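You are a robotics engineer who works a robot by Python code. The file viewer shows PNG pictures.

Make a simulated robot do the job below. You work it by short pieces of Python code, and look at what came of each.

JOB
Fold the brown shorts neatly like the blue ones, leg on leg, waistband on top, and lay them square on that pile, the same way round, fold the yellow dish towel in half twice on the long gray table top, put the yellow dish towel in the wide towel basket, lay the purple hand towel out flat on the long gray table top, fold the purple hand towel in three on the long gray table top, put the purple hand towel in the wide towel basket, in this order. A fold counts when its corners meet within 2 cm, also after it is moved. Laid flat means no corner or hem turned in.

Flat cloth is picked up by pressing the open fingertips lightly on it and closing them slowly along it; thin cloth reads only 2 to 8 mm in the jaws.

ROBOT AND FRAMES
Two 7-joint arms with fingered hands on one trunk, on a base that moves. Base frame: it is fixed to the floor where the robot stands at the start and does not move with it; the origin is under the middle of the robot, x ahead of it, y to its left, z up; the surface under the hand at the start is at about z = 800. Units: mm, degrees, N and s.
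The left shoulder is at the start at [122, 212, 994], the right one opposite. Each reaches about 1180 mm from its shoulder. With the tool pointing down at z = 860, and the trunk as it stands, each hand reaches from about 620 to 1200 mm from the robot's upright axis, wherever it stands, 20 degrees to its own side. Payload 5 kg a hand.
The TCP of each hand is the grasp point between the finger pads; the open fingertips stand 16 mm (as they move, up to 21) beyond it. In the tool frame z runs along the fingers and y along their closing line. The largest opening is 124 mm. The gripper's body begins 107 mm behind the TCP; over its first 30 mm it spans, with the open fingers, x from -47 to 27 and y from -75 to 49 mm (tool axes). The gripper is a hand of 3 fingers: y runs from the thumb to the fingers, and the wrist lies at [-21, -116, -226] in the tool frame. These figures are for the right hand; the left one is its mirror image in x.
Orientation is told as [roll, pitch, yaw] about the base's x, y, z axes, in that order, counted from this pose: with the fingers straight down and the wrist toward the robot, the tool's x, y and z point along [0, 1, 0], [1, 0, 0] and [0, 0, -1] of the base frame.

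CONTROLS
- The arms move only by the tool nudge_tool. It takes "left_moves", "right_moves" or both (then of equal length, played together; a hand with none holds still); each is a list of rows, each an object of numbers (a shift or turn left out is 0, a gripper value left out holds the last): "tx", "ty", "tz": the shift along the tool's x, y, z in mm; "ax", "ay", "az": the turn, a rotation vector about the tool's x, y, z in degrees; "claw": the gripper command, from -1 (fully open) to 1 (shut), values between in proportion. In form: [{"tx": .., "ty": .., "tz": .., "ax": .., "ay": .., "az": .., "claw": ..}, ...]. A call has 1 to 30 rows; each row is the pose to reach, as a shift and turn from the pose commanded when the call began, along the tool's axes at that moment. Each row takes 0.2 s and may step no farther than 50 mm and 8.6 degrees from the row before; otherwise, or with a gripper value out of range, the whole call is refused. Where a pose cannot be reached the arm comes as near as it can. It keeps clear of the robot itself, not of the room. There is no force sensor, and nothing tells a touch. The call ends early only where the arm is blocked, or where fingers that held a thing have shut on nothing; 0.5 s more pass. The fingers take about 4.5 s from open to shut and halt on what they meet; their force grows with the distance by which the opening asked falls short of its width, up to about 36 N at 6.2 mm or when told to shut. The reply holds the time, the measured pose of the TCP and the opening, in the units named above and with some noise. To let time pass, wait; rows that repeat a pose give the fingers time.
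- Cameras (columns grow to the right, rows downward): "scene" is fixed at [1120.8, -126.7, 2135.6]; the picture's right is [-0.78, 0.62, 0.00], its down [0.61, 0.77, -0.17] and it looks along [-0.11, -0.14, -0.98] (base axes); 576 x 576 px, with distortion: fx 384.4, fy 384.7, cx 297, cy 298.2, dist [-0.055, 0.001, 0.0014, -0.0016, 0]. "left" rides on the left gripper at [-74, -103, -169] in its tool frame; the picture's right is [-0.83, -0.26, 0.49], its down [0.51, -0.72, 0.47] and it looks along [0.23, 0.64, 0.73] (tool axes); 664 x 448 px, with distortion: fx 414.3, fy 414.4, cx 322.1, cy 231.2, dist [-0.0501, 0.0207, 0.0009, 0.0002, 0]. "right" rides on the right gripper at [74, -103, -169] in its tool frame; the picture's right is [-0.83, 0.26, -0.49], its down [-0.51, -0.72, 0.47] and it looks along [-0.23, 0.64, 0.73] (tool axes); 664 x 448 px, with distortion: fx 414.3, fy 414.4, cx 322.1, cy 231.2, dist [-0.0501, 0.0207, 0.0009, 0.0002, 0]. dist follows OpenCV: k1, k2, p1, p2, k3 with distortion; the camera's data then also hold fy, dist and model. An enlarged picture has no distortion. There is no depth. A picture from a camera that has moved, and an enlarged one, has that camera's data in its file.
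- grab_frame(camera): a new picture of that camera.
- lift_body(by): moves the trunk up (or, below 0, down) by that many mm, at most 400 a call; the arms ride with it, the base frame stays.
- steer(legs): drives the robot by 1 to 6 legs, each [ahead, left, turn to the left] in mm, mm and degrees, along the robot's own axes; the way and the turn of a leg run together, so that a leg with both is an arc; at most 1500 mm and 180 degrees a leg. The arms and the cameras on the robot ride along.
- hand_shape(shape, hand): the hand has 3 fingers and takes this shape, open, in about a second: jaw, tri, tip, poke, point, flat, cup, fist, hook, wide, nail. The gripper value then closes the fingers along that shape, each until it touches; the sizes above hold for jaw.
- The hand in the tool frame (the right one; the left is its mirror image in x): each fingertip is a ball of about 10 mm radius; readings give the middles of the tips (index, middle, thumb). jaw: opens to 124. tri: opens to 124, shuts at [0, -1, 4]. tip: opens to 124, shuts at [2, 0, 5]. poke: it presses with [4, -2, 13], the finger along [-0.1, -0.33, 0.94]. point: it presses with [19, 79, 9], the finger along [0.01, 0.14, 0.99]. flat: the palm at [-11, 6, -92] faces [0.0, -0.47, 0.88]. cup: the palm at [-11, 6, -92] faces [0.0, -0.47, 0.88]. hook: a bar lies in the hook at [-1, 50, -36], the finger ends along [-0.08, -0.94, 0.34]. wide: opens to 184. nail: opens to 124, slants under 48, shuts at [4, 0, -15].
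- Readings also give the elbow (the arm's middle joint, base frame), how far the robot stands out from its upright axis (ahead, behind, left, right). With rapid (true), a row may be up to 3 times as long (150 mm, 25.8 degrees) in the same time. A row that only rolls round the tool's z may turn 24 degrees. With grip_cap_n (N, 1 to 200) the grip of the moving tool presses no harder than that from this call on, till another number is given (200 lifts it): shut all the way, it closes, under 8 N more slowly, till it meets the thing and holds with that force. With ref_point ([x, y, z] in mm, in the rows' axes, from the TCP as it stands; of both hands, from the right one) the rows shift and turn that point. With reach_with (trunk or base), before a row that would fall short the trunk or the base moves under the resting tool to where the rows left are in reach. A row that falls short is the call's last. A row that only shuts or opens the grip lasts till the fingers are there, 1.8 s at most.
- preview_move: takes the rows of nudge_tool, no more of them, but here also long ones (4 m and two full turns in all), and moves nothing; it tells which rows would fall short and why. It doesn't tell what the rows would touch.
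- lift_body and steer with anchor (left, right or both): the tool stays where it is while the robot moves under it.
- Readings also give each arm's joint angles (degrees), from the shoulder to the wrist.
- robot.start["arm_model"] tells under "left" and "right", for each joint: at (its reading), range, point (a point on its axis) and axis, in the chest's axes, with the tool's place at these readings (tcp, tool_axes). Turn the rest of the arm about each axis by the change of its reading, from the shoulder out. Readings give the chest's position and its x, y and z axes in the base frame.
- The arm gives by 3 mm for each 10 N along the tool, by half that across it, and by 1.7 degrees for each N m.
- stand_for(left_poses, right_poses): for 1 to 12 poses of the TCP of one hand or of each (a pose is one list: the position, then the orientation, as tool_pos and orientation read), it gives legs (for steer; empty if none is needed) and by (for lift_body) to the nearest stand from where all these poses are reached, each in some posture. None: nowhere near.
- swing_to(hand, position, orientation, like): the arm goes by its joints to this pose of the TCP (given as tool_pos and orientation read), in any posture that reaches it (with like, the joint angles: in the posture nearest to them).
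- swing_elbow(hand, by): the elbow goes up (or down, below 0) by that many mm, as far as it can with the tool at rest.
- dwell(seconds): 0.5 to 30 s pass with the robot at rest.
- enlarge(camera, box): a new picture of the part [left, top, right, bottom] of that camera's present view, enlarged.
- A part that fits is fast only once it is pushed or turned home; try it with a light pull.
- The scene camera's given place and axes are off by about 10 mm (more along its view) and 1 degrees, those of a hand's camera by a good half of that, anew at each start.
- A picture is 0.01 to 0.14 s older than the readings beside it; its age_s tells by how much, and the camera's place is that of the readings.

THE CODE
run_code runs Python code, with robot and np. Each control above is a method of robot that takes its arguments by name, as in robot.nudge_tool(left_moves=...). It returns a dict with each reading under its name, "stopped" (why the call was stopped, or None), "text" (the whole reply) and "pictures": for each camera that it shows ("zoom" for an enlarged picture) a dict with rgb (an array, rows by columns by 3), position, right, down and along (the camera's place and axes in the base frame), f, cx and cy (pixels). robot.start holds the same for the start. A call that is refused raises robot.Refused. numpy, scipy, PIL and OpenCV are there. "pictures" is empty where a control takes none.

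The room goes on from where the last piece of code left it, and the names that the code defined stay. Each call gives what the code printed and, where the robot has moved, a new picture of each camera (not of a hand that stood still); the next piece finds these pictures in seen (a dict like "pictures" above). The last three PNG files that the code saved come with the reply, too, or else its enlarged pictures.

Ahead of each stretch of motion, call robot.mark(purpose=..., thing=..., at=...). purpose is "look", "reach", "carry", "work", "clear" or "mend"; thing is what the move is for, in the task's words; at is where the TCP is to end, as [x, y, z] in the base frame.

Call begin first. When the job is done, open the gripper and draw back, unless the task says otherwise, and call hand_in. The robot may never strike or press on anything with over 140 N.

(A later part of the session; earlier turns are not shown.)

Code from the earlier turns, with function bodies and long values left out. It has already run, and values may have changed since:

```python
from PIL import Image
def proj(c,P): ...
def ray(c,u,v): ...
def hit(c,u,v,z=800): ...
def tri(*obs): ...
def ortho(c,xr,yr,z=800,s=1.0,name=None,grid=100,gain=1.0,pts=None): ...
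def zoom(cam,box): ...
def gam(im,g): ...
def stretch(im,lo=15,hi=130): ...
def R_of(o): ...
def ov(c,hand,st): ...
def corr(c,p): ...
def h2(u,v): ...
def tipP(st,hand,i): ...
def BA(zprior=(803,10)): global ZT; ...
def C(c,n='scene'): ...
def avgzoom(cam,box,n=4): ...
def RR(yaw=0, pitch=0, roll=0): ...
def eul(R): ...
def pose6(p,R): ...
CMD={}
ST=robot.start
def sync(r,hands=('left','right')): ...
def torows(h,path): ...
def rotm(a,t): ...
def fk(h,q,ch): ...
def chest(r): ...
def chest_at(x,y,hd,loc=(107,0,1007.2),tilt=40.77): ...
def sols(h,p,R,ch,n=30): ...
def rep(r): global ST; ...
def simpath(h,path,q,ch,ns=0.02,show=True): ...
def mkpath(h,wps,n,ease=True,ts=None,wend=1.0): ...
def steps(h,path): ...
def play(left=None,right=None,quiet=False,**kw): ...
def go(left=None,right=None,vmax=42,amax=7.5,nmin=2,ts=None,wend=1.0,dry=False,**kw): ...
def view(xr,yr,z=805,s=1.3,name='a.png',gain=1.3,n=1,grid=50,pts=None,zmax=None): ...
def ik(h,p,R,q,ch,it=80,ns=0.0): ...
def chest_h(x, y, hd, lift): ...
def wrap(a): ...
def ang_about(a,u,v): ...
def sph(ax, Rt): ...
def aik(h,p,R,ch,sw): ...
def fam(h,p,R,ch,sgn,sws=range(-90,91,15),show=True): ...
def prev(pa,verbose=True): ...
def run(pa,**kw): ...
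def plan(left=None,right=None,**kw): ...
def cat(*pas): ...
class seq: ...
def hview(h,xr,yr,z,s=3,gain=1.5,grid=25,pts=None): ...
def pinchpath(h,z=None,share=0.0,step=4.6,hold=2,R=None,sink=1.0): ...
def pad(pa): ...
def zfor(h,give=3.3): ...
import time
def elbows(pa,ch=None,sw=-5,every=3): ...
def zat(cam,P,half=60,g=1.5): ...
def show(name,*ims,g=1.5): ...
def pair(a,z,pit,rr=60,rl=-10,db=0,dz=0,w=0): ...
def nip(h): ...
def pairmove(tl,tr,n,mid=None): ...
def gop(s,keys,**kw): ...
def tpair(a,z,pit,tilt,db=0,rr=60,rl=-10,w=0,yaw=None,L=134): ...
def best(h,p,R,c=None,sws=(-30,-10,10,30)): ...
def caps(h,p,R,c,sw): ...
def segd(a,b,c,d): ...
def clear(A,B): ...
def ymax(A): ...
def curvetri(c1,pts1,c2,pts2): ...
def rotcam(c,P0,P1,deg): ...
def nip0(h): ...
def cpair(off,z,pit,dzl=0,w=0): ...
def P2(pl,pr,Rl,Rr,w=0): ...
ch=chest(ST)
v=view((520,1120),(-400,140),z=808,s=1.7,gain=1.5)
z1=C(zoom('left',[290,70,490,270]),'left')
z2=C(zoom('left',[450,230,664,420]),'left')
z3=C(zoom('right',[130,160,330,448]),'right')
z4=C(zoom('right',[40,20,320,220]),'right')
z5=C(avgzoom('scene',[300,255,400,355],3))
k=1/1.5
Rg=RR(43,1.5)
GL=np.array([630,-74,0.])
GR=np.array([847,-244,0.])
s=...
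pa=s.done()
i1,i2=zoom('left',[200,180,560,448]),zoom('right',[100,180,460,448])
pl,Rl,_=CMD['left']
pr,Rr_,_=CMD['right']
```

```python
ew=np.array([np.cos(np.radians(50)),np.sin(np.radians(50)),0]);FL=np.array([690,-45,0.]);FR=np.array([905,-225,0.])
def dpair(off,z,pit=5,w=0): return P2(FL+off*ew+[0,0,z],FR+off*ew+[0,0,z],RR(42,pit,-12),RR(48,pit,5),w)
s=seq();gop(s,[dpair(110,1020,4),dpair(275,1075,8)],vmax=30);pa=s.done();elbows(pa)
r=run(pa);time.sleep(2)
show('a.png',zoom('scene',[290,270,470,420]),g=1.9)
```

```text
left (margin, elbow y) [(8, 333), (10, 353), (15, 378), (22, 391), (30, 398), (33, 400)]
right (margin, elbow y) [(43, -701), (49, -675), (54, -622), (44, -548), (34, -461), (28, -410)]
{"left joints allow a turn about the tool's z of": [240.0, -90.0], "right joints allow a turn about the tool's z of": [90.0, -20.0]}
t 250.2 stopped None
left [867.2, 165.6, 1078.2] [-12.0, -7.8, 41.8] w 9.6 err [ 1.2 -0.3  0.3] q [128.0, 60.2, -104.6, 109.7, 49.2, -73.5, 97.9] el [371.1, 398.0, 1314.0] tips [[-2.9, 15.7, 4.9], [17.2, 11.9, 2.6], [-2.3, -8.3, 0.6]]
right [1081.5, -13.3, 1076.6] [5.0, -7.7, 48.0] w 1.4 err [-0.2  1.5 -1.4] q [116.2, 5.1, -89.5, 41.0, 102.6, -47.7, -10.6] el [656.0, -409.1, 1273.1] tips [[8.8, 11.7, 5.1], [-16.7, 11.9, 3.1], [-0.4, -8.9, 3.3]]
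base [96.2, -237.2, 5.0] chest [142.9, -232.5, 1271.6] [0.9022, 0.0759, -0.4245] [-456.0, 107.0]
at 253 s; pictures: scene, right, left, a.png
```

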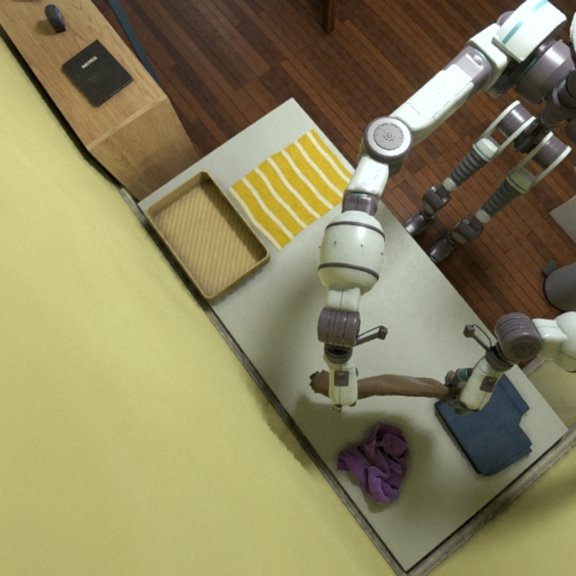

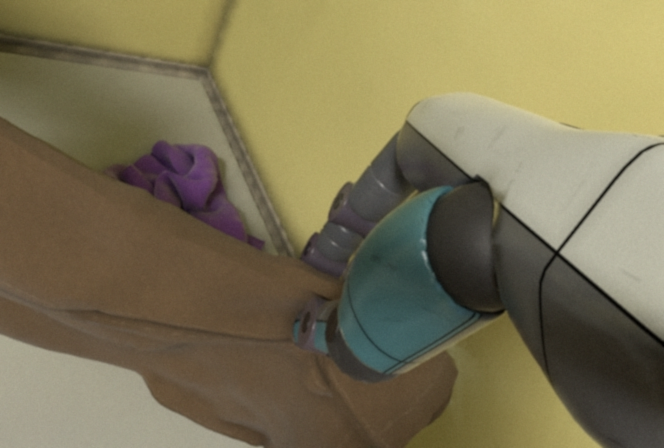

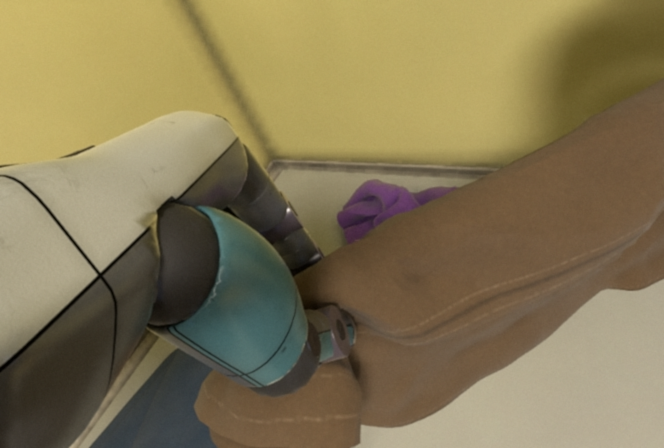

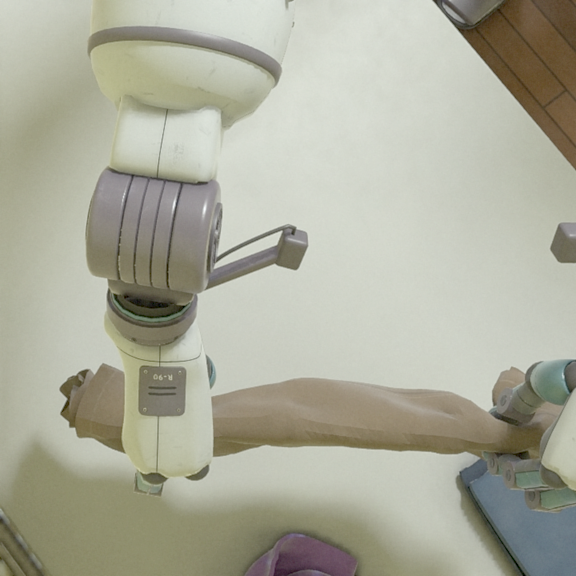

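```python
zl=C(robot.grab_frame(camera='left')['pictures']['left'],'left');zr=C(robot.grab_frame(camera='right')['pictures']['right'],'right')
print('step',tri((zr,140,372),(zl,607,289)),tri((zr,156,400),(zl,638,290)))
show('a.png',zoom('right',[0,280,330,448]),zoom('left',[360,220,664,448]),g=1.9)
```

```text
step (array([1030.99,   37.96,  905.54]), [2.1, 2.1]) (array([1038.91,   15.64,  899.34]), [2.8, 2.8])
at 254 s; pictures: a.png
```

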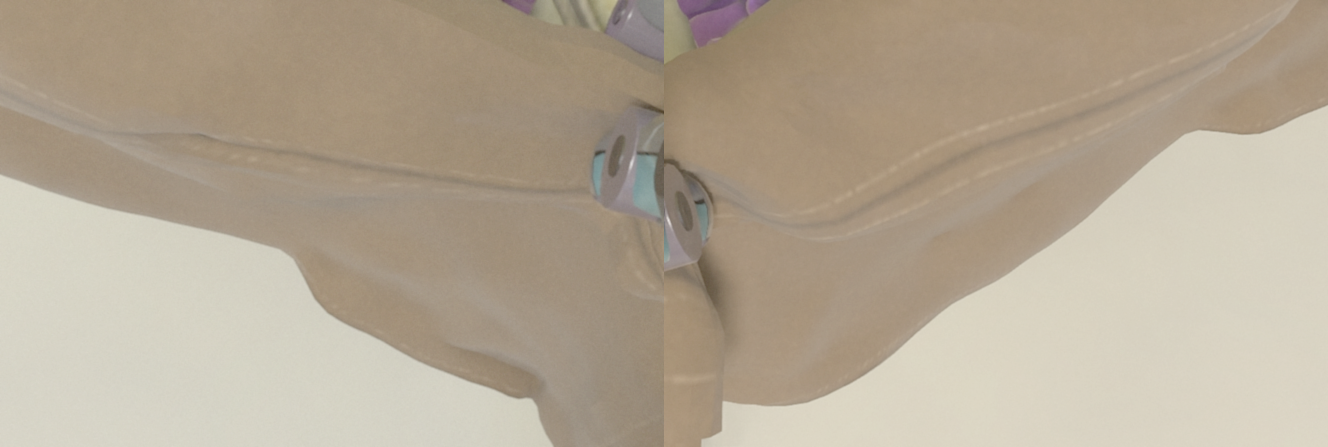

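```python
robot.mark(purpose='work',thing='brown shorts',at=[905,-225,821])
def dpair(off,z,pit=5,rl=-12,rr=5,w=0): return P2(FL+off*ew+[0,0,z],FR+off*ew+[0,0,z],RR(42,pit,rl),RR(48,pit,rr),w)
s=seq();gop(s,[dpair(250,1018,6),dpair(150,965,3),dpair(55,890,0,-6,3),dpair(0,846,0,0,0)],vmax=32)
gop(s,[dpair(-2,826,1,0,0)],vmax=12)
r=run(s.done())
v=view((520,1220),(-420,200),z=808,s=1.4,gain=1.5)
```

```text
{"left joints allow a turn about the tool's z of": [90.0, -50.0], "right joints allow a turn about the tool's z of": [170.0, 0.0]}
t 257.9 stopped None
left [688.5, -48.2, 829.9] [-0.1, -1.0, 41.9] w 9.4 err [-0.2 -1.6  0.9] q [109.6, 40.0, -113.4, 123.7, 40.3, -93.9, 129.4] el [502.0, 293.0, 1212.1] tips [[-2.9, 15.7, 4.9], [17.2, 11.9, 2.6], [-2.3, -8.3, 0.6]]
right [903.0, -225.9, 829.8] [-0.1, -1.0, 47.9] w 1.4 err [-0.7  0.7  0.8] q [109.7, 36.6, -107.9, 89.8, 71.8, -32.3, 20.8] el [600.0, -664.9, 1214.0] tips [[8.9, 11.2, 4.7], [-16.7, 11.9, 3.1], [-1.9, -8.7, 3.0]]
base [96.2, -237.3, 5.0] chest [141.8, -233.0, 1271.7] [0.9025, 0.0761, -0.4238] [-456.0, 107.0]
at 258 s; pictures: scene, right, left, a.png
```

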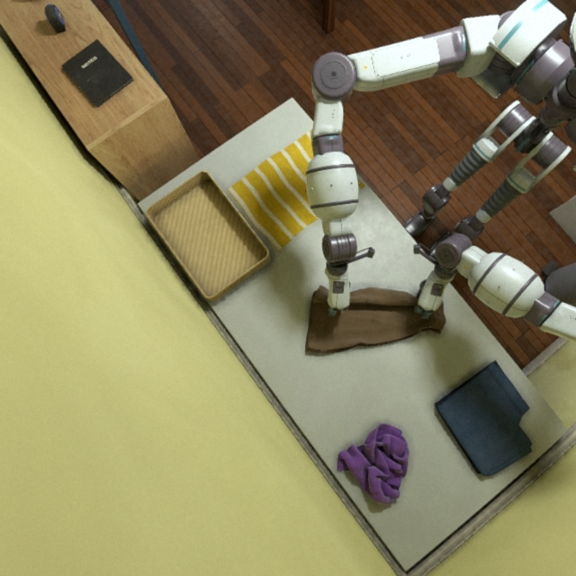

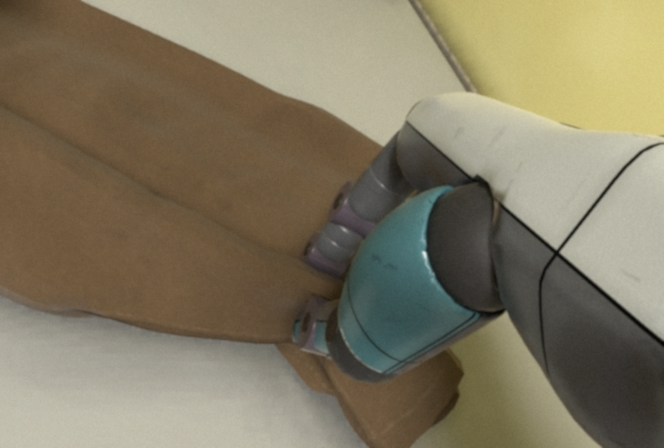

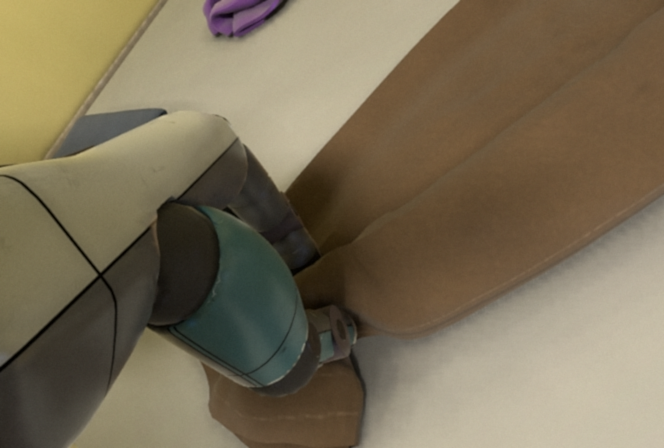

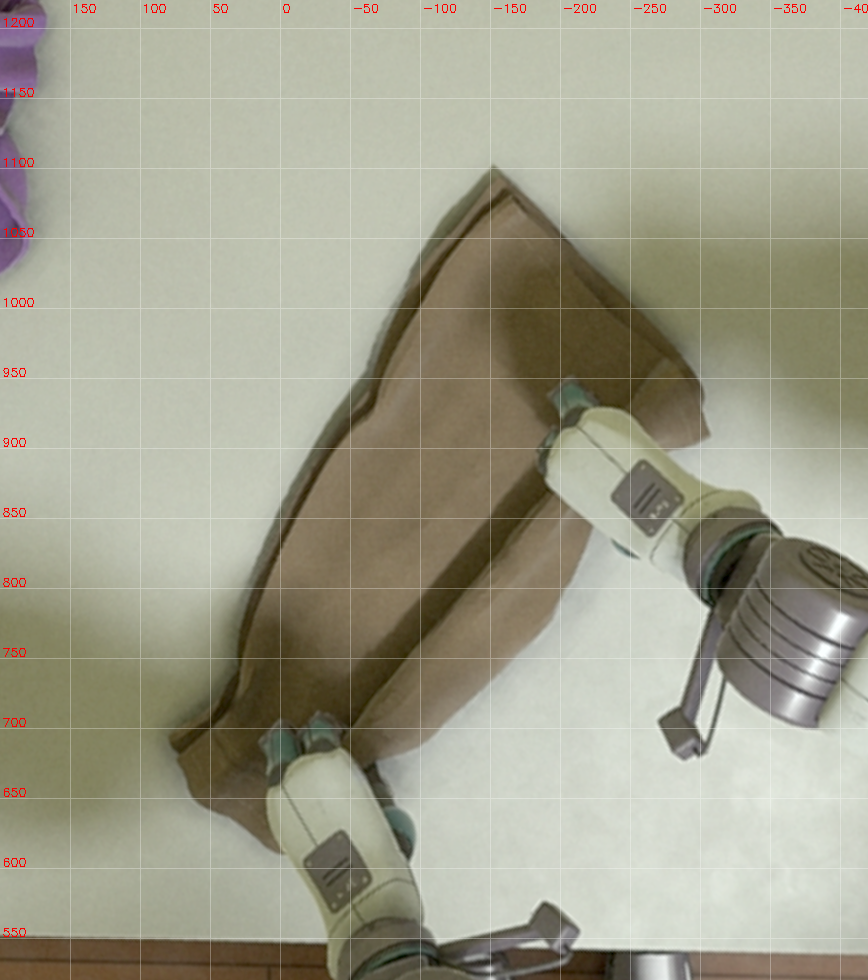

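```python
def unpinch(h,z,w1=76,share=1.0,step=5.2):
    p0,R,_=CMD[h];y=R[:,1].copy();y[2]=0;y/=np.linalg.norm(y);p0=p0.copy();p0[2]=z
    n=int(np.ceil(w1/step));out=[(p0,R,0)]
    for i in range(1,n+1):
        w=w1*i/n;out.append((p0-y*share*w/2,R,w))
    return out
robot.mark(purpose='clear',thing='brown shorts',at=[740,-270,930])
s=seq().add({'left':unpinch('left',819.5,80),'right':unpinch('right',817.5,80)})
pl,Rl,_=CMD['left'];pr,Rr_,_=CMD['right']
s.go(left=[(pl+[0,0,50],Rl,86),((720,40,930),RR(0,0,0),90),((810,130,945),RR(-40,0,0),90)],right=[(pr+[0,0,50],Rr_,86),((810,-280,915),RR(10,0,0),90),((740,-290,925),RR(-25,2,0),90)],ts=[.2,.6,1])
pa=s.done();elbows(pa);r=run(pa)
v=view((520,1180),(-400,160),z=812,s=1.6,gain=1.5)
```

```text
left (margin, elbow y) [(12, 307), (12, 305), (11, 302), (11, 299), (10, 296), (9, 293), (8, 294), (8, 303), (12, 372), (19, 413), (30, 420), (41, 414), (43, 411)]
right (margin, elbow y) [(55, -674), (53, -680), (52, -687), (51, -693), (50, -699), (49, -705), (48, -711), (45, -716), (35, -731), (26, -734), (21, -719), (13, -701), (11, -697)]
{"left joints allow a turn about the tool's z of": [200.0, -130.0], "right joints allow a turn about the tool's z of": [90.0, -250.0]}
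{"left joints allow a turn about the tool's z of": [160.0, -170.0], "right joints allow a turn about the tool's z of": [60.0, -270.0]}
t 266.3 stopped None
left [809.8, 129.2, 945.6] [-0.1, 0.0, -40.2] w 88.7 err [-0.2 -0.8  0.6] q [127.8, 62.1, -118.3, 100.0, 102.7, -36.1, -15.0] el [356.1, 407.1, 1303.0] tips [[-9.3, 54.5, 4.8], [16.1, 53.5, 4.2], [0.5, -55.3, 3.7]]
right [740.1, -289.0, 924.8] [-0.1, -2.0, -25.0] w 90.5 err [ 0.1  1.  -0.2] q [109.8, 40.3, -100.4, 124.4, 43.8, -98.2, 115.4] el [586.0, -690.8, 1222.1] tips [[9.0, 54.2, 4.7], [-15.5, 53.7, 5.2], [0.0, -54.1, 3.8]]
base [96.2, -237.3, 5.0] chest [141.8, -232.9, 1272.6] [0.9031, 0.0762, -0.4227] [-456.0, 107.0]
at 266 s; pictures: scene, right, left, a.png
```

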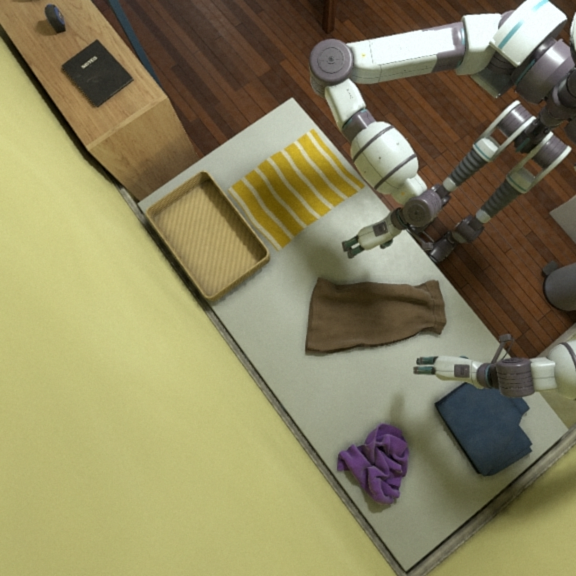

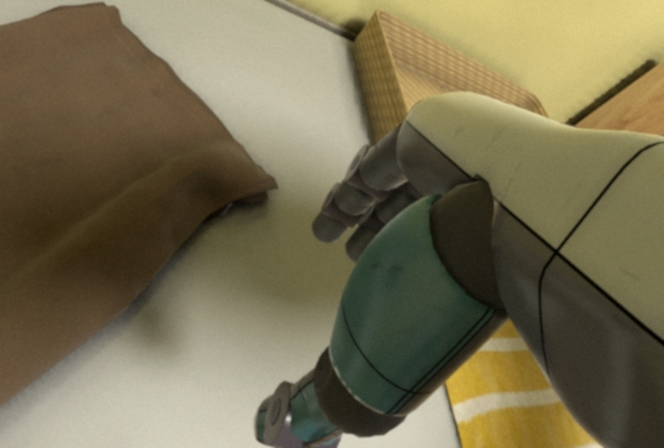

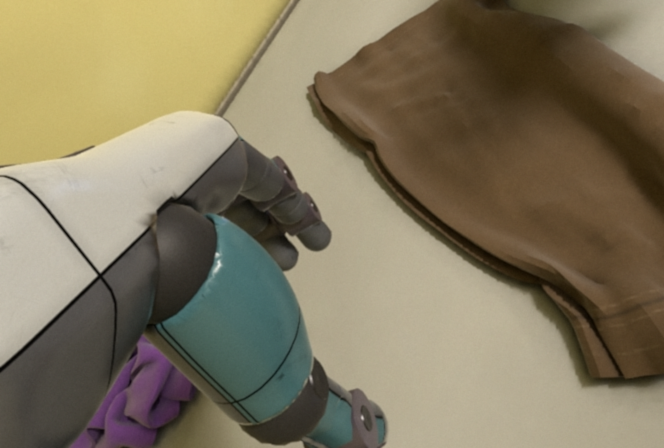

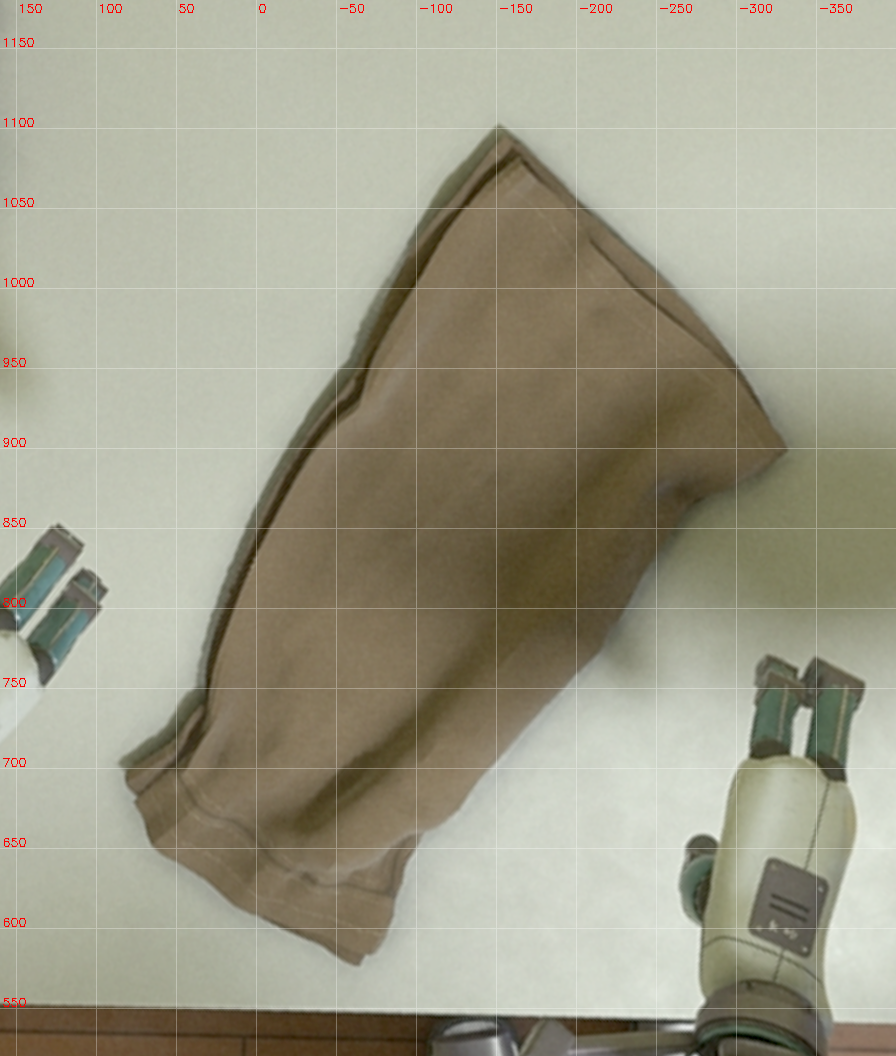

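```python
print({h:CMD[h][0] for h in CMD})
robot.mark(purpose='reach',thing='brown shorts',at=[904,-68,818])
Rg=RR(-45,1.2);GL=np.array([904,-68,0.])
s=seq().go(left=[(GL+[-15,25,885],Rg,88),(GL+[0,0,845],Rg,88)]).go(left=[(GL+[0,0,818],Rg,88)],vmax=12)
r=run(s.done())
show('a.png',hview('left',(800,1020),(-200,40),810,s=3,gain=1.7,pts=[tipP(ST,'left',i) for i in range(3)]))
```

```text
{'left': array([810., 130., 945.]), 'right': array([ 740., -290.,  925.])}
{"left joints allow a turn about the tool's z of": [0.0, 0.0]}
t 269.0 stopped None
left [903.8, -68.5, 821.9] [0.0, -1.1, -44.9] w 87.4 err [-0.2 -0.5  3.9] q [115.2, 36.3, -118.1, 84.7, 96.3, -24.2, -4.6] el [523.0, 271.0, 1249.1] tips [[-8.3, 53.1, 5.3], [16.4, 52.6, 4.8], [-0.3, -55.9, 3.0]]
right [739.4, -289.7, 925.0] [-0.1, -2.0, -25.0] w 90.5 err [-0.6  0.3  0. ] q [109.8, 40.3, -100.5, 124.4, 43.7, -98.2, 115.4] el [585.0, -691.9, 1223.1] tips [[9.0, 54.2, 4.7], [-15.5, 53.7, 5.2], [0.0, -54.1, 3.8]]
base [96.2, -237.3, 5.0] chest [140.8, -232.9, 1272.9] [0.9036, 0.0762, -0.4216] [-456.0, 107.0]
at 269 s; pictures: scene, left, a.png
```

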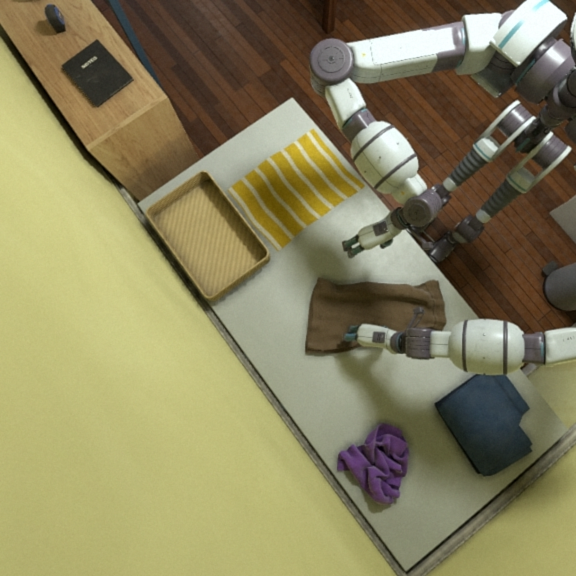

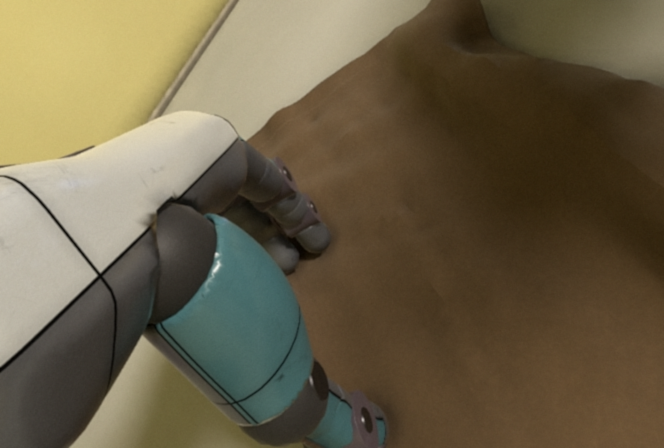

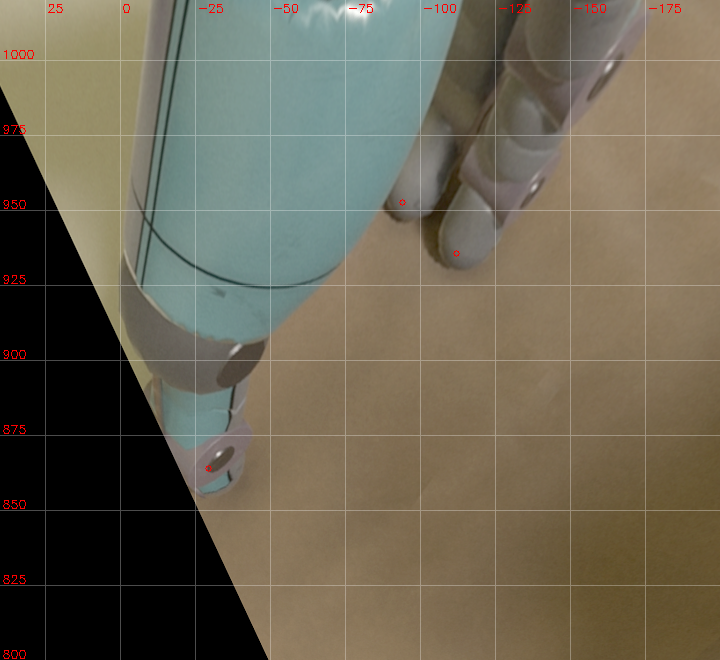

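```python
import inspect,time
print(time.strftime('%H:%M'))
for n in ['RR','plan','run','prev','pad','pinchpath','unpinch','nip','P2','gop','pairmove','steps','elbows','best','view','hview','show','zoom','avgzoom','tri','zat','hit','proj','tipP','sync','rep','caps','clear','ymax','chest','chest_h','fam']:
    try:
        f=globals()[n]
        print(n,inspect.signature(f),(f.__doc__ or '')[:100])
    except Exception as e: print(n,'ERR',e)
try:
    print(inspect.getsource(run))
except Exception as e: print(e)
print({h:(np.round(CMD[h][0],1),CMD[h][2]) for h in CMD})
print([m for m in dir(seq) if not m.startswith('_')])
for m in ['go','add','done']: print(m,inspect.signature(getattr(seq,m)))
view((500,1300),(-500,600),805,0.9,1.0)
```

```text
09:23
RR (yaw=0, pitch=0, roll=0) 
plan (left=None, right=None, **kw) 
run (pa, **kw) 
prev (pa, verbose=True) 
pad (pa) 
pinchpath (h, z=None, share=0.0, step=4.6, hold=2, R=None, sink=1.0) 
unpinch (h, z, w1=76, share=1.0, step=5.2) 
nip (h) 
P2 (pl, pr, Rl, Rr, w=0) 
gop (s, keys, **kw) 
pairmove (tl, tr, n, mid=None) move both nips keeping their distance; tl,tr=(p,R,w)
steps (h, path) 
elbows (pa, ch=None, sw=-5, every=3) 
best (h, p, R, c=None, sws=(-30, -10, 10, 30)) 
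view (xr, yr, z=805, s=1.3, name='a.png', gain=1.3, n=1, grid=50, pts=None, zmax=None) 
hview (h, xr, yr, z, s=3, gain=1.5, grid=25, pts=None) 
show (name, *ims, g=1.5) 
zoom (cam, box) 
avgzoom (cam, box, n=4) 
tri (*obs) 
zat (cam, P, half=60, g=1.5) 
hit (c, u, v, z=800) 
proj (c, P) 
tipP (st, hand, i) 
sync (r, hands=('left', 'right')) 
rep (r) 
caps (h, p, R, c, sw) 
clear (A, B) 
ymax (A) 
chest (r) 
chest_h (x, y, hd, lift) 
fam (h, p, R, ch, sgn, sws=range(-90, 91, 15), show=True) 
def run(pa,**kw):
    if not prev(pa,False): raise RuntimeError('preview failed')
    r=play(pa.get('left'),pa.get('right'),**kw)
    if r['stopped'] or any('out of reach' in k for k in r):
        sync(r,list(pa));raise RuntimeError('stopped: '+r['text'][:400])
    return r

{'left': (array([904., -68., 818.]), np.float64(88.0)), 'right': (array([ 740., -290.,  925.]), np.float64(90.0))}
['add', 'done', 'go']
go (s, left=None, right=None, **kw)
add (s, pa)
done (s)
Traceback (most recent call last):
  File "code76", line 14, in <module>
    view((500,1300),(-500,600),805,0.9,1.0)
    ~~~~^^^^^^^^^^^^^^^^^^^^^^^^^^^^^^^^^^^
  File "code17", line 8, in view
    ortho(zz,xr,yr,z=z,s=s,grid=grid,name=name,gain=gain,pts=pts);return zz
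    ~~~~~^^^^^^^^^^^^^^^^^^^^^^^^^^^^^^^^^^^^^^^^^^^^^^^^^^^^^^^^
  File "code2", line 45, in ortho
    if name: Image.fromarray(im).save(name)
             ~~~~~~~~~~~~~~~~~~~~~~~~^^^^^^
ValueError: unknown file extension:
at 269 s; pictures: 327_zoom.png
```

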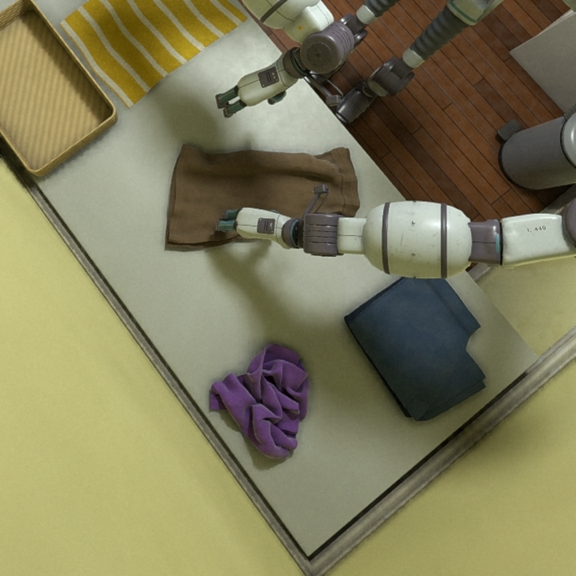

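```python
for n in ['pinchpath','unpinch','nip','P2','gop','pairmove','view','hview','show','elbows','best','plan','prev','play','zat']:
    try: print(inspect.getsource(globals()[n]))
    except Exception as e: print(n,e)
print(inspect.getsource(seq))
view((500,1300),(-500,600),z=805,s=0.9,gain=1.2)
pl=robot.grab_frame('left')['pictures']['left']['rgb'];pr=robot.grab_frame('right')['pictures']['right']['rgb']
show('b.png',pl,pr,g=1.3)
```

```text
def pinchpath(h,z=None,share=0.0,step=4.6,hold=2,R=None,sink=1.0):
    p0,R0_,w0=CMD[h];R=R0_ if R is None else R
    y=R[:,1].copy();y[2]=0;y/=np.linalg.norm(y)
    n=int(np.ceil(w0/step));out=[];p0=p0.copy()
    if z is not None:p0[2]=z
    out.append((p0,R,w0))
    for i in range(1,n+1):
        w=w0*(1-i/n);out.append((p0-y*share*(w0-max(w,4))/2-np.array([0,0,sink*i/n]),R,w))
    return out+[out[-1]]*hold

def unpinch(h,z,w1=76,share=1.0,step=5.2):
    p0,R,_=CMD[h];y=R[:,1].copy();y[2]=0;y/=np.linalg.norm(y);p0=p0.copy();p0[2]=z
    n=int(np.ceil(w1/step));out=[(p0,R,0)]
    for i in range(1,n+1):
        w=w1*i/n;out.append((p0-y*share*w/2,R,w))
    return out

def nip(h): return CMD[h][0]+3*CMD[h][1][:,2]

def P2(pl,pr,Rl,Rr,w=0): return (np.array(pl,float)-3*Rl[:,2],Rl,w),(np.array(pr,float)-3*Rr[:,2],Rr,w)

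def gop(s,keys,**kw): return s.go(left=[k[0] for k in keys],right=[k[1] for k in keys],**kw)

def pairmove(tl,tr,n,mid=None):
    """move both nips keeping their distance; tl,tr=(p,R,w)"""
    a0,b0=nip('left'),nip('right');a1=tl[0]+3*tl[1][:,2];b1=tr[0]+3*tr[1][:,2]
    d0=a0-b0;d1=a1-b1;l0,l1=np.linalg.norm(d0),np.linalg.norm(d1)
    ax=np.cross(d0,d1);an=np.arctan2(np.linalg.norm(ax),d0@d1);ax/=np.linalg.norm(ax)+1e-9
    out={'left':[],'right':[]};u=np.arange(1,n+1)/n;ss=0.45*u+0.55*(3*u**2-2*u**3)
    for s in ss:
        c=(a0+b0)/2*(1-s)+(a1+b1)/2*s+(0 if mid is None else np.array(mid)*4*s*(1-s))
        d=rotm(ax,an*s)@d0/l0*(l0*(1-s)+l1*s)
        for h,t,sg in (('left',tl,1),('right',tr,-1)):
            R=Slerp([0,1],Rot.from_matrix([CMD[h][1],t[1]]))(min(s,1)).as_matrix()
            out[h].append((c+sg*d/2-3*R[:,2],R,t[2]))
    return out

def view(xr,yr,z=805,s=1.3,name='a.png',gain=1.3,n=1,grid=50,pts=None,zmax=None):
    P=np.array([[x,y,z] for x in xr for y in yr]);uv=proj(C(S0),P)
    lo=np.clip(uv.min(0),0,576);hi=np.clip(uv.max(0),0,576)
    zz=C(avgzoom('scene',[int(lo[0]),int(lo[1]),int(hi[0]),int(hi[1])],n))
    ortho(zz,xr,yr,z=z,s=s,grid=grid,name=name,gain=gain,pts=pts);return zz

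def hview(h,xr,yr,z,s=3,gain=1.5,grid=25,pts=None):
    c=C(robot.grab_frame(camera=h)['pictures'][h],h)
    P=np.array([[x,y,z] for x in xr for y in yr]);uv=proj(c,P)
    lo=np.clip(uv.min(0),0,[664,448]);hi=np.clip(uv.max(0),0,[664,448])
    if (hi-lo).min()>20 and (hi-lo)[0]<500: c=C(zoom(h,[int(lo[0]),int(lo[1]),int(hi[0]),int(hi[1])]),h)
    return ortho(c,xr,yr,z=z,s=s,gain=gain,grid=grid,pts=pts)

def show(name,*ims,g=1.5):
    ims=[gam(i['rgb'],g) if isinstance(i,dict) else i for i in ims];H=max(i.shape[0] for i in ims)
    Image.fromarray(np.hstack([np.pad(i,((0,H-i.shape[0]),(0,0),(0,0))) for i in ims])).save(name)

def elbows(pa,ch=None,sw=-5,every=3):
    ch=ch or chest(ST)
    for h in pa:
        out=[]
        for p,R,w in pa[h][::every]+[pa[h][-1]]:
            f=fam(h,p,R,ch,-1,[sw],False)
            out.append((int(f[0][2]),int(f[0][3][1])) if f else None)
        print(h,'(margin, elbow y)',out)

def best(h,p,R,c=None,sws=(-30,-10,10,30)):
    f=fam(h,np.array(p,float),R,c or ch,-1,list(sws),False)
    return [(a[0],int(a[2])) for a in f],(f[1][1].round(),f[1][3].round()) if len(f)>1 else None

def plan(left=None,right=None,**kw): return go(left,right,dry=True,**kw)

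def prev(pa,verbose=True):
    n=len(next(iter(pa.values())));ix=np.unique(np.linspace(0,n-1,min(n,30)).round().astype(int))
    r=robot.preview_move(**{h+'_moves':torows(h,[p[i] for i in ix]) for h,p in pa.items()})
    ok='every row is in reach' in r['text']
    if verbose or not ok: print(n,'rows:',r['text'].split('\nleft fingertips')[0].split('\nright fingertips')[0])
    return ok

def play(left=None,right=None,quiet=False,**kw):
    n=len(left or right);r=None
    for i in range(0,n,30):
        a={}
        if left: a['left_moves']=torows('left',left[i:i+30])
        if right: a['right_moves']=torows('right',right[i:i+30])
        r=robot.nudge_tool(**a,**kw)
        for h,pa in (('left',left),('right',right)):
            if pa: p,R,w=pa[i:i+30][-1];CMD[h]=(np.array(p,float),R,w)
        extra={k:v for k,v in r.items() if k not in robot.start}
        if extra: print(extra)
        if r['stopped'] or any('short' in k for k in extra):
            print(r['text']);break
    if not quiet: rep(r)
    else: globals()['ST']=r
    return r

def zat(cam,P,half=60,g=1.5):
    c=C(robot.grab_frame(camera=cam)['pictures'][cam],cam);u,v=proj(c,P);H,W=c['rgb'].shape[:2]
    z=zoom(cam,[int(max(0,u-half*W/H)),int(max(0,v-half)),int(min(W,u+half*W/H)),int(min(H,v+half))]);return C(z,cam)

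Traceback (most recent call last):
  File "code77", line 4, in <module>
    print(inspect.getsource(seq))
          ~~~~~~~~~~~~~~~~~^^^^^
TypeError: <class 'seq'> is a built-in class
at 269 s; pictures: none, as the robot has not moved
```

```python
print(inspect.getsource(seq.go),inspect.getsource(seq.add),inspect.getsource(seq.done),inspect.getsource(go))
view((500,1300),(-500,600),z=805,s=0.9,gain=1.2)
pl=robot.grab_frame(camera='left')['pictures']['left'];pr=robot.grab_frame(camera='right')['pictures']['right']
show('b.png',pl,pr,g=1.3)
```

```text
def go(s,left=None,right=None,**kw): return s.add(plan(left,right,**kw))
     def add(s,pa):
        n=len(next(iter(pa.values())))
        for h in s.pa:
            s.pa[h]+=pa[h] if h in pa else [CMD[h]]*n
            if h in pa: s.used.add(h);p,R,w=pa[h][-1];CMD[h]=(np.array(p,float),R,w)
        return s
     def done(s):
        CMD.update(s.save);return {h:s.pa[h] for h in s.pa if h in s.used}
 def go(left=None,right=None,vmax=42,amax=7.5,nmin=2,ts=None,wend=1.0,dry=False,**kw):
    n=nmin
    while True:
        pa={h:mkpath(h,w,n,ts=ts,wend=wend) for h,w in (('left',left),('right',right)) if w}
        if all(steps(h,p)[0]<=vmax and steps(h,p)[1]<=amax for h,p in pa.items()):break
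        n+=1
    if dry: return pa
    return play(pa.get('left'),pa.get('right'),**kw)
at 269 s; pictures: a.png, b.png
```

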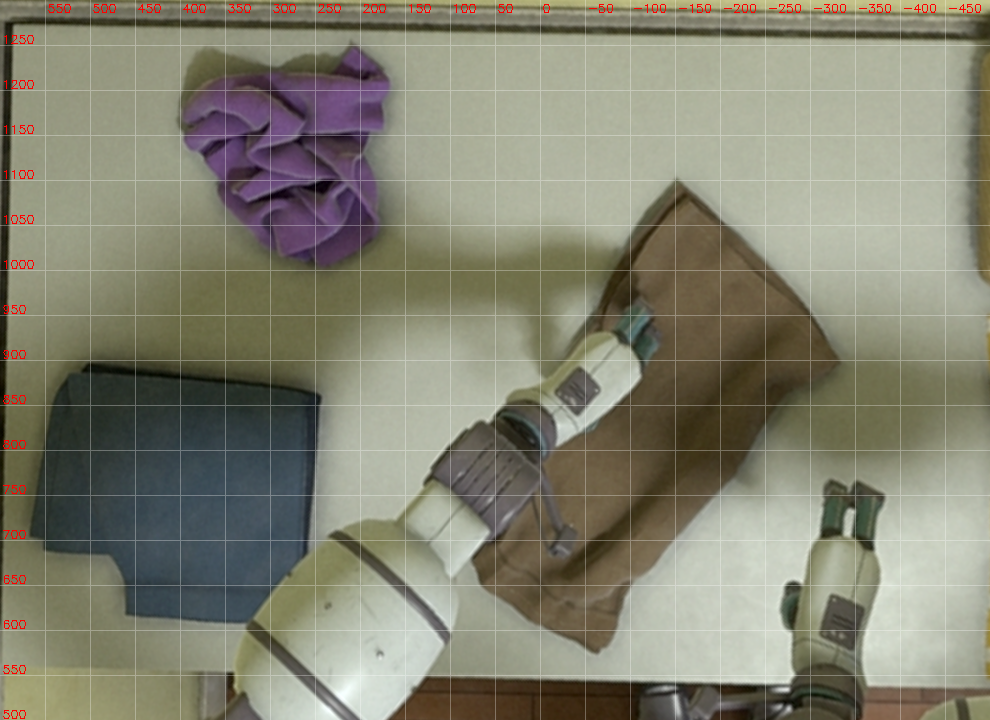

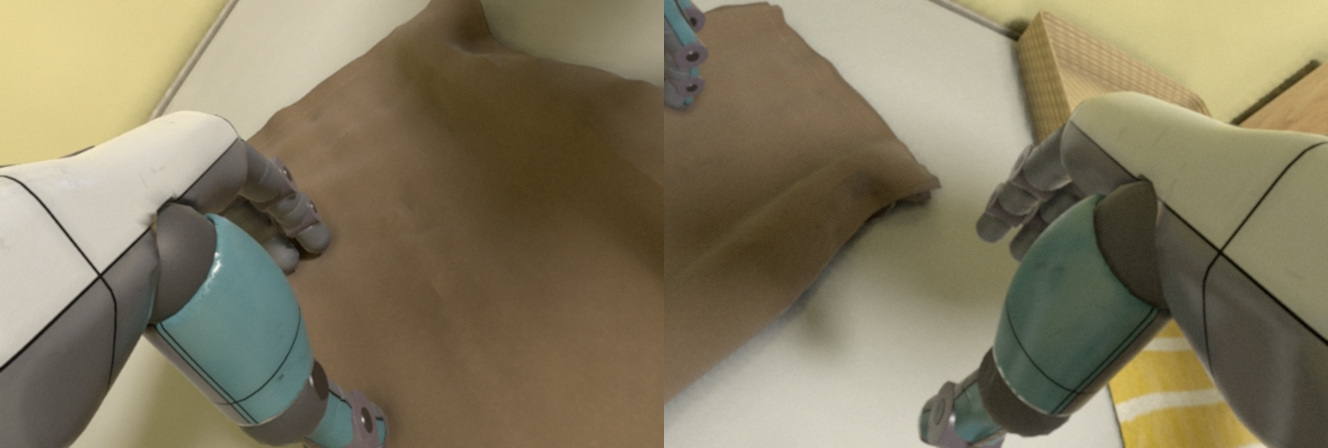

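```python
robot.mark(purpose='work',thing='brown shorts',at=[968,-4,850])
r=run({'left':pinchpath('left',818,share=0,step=5.2)})
print(CMD['left'][0])
pl=robot.grab_frame(camera='left')['pictures']['left'];pr=robot.grab_frame(camera='right')['pictures']['right']
show('b.png',pl,pr,g=1.3)
```

```text
{"left joints allow a turn about the tool's z of": [0.0, 0.0]}
t 277.6 stopped None
left [904.3, -69.0, 821.9] [0.0, -1.4, -44.9] w 11.3 err [ 0.3 -1.   4.9] q [115.1, 36.4, -118.0, 84.8, 96.2, -23.9, -4.7] el [523.0, 270.9, 1248.1] tips [[-13.5, 14.7, 5.1], [16.3, 15.8, 3.6], [-2.9, -8.1, 1.2]]
right [739.6, -289.7, 925.2] [-0.1, -2.0, -25.0] w 90.5 err [-0.4  0.3  0.2] q [109.8, 40.3, -100.4, 124.4, 43.8, -98.2, 115.4] el [585.0, -691.9, 1223.1] tips [[9.0, 54.2, 4.7], [-15.5, 53.7, 5.2], [0.0, -54.1, 3.8]]
base [96.2, -237.3, 5.0] chest [141.0, -233.0, 1272.8] [0.9034, 0.0762, -0.4219] [-456.0, 107.0]
[904. -68. 817.]
at 278 s; pictures: scene, left, b.png
```

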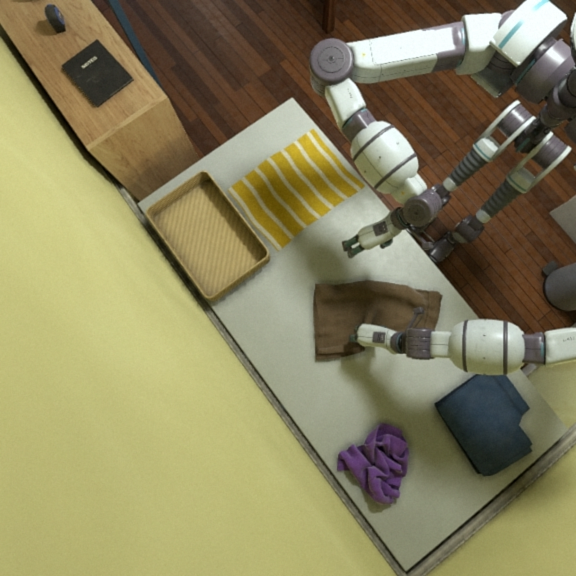

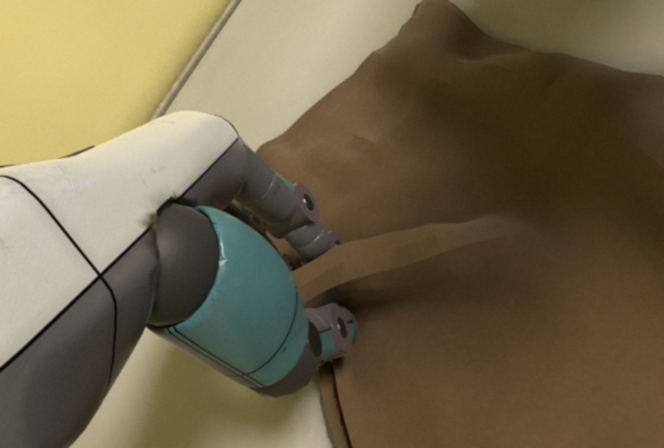

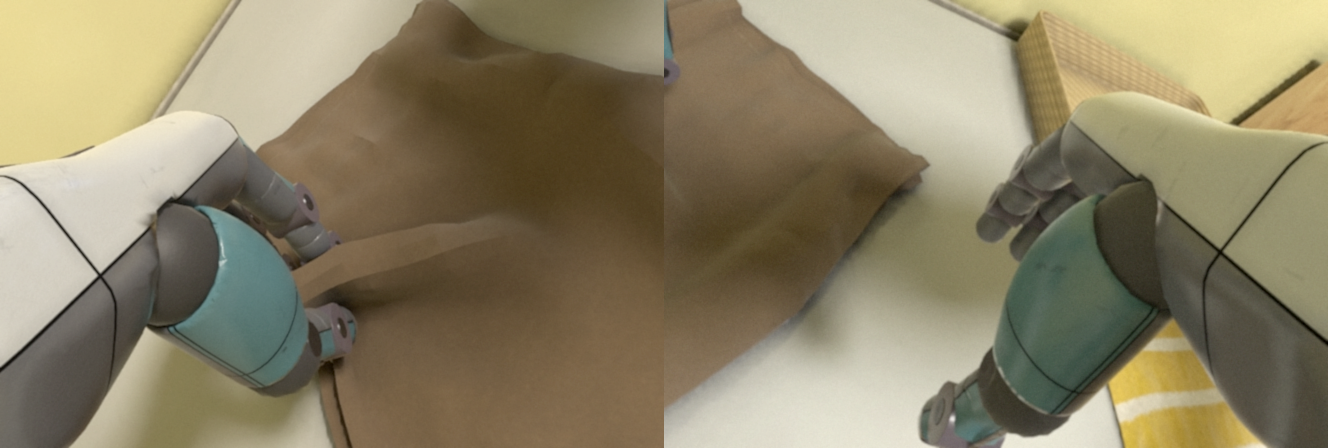

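```python
R=CMD['left'][1]
pa=plan(left=[(np.array([915,-57,832.]),R,0),(np.array([968,-4,845.]),R,0)],vmax=22)
r=run(pa)
view((500,1300),(-500,600),z=805,s=0.9,gain=1.2)
pl=robot.grab_frame(camera='left')['pictures']['left'];pr=robot.grab_frame(camera='right')['pictures']['right']
show('b.png',pl,pr,g=1.3)
```

```text
{"left joints allow a turn about the tool's z of": [70.0, -10.0]}
t 279.3 stopped None
left [967.5, -4.7, 845.4] [-0.1, -1.1, -44.9] w 3.8 err [-0.5 -0.7  0.4] q [110.7, 36.7, -107.9, 71.5, 110.3, -33.5, -26.2] el [521.0, 271.1, 1222.1] tips [[-18.7, 10.1, 4.4], [16.4, 11.7, 3.8], [-3.5, -8.3, 2.2]]
right [740.1, -289.5, 925.3] [-0.1, -2.0, -25.0] w 90.5 err [0.1 0.5 0.3] q [109.9, 40.4, -100.3, 124.5, 43.8, -98.3, 115.3] el [586.0, -692.3, 1222.0] tips [[9.0, 54.2, 4.7], [-15.5, 53.7, 5.2], [0.0, -54.1, 3.8]]
base [96.2, -237.2, 5.0] chest [142.2, -232.8, 1271.8] [0.9024, 0.0761, -0.424] [-456.0, 107.0]
at 280 s; pictures: scene, left, a.png, b.png
```

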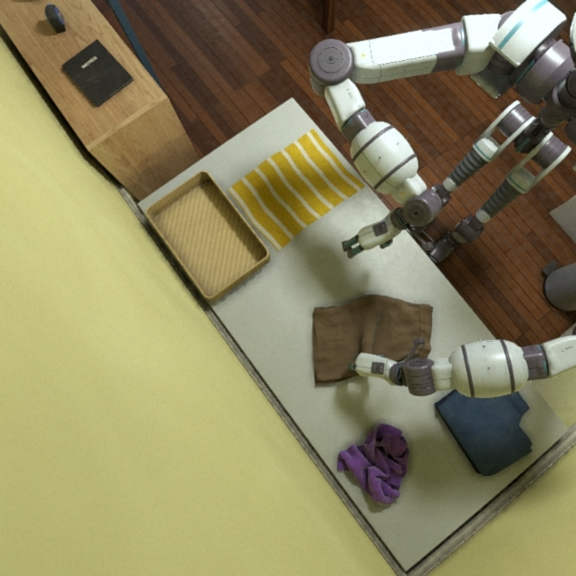

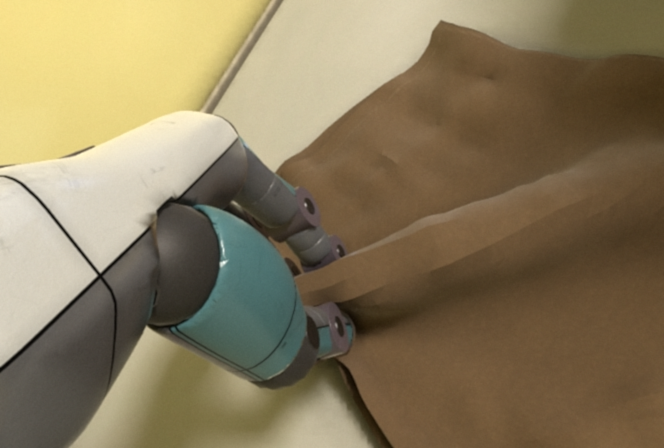

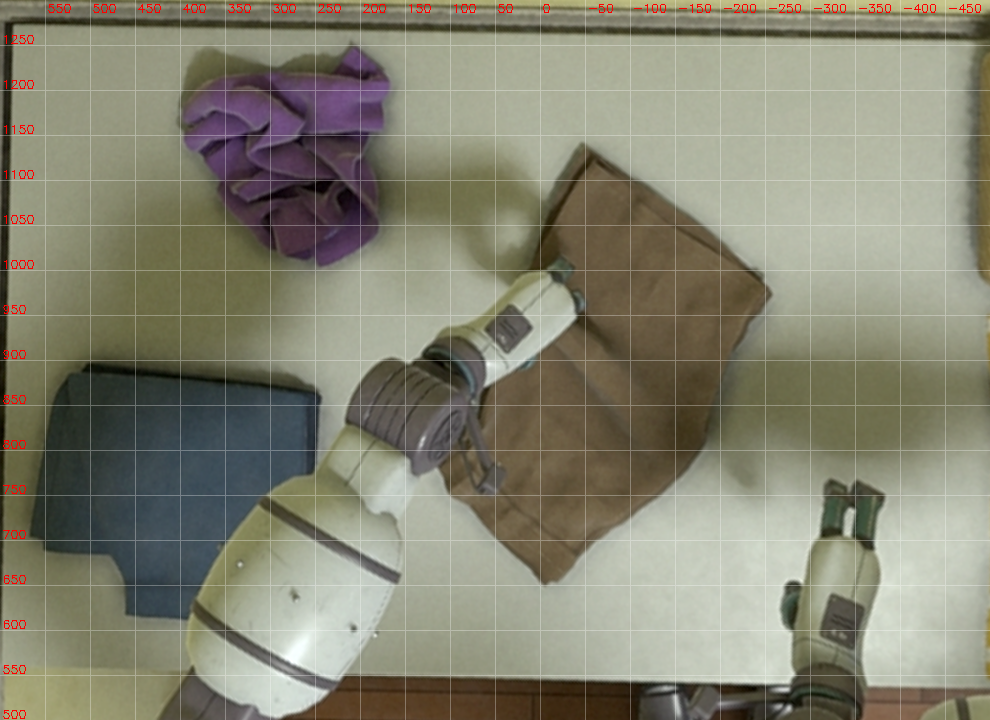

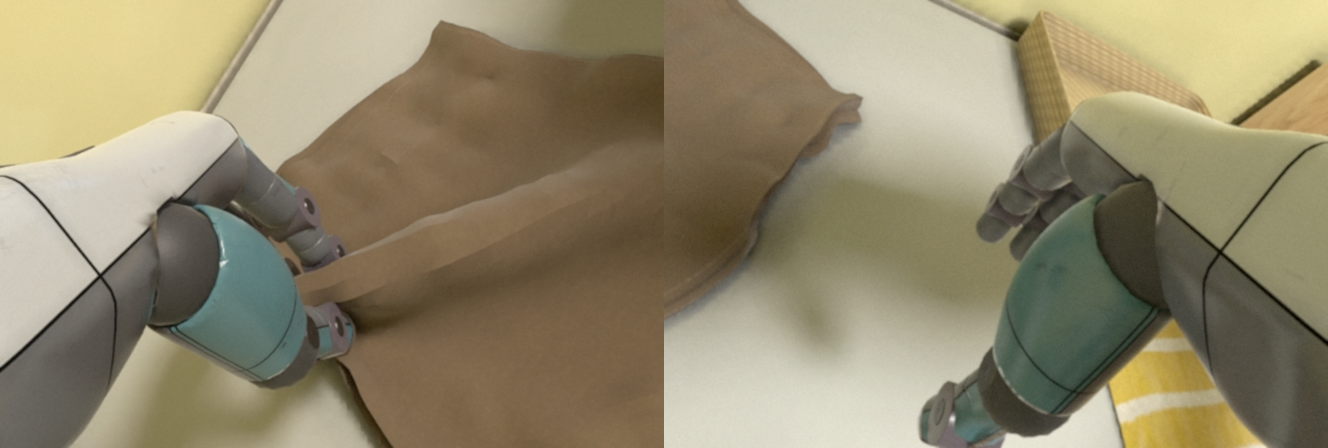

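```python
view((620,1160),(-320,180),z=812,s=1.8,gain=1.5,n=4)
a=zoom('right',[0,0,330,330]);b=zoom('left',[330,0,664,330])
show('b.png',a,b,g=1.6)
```

```text
at 280 s; pictures: a.png, b.png
```

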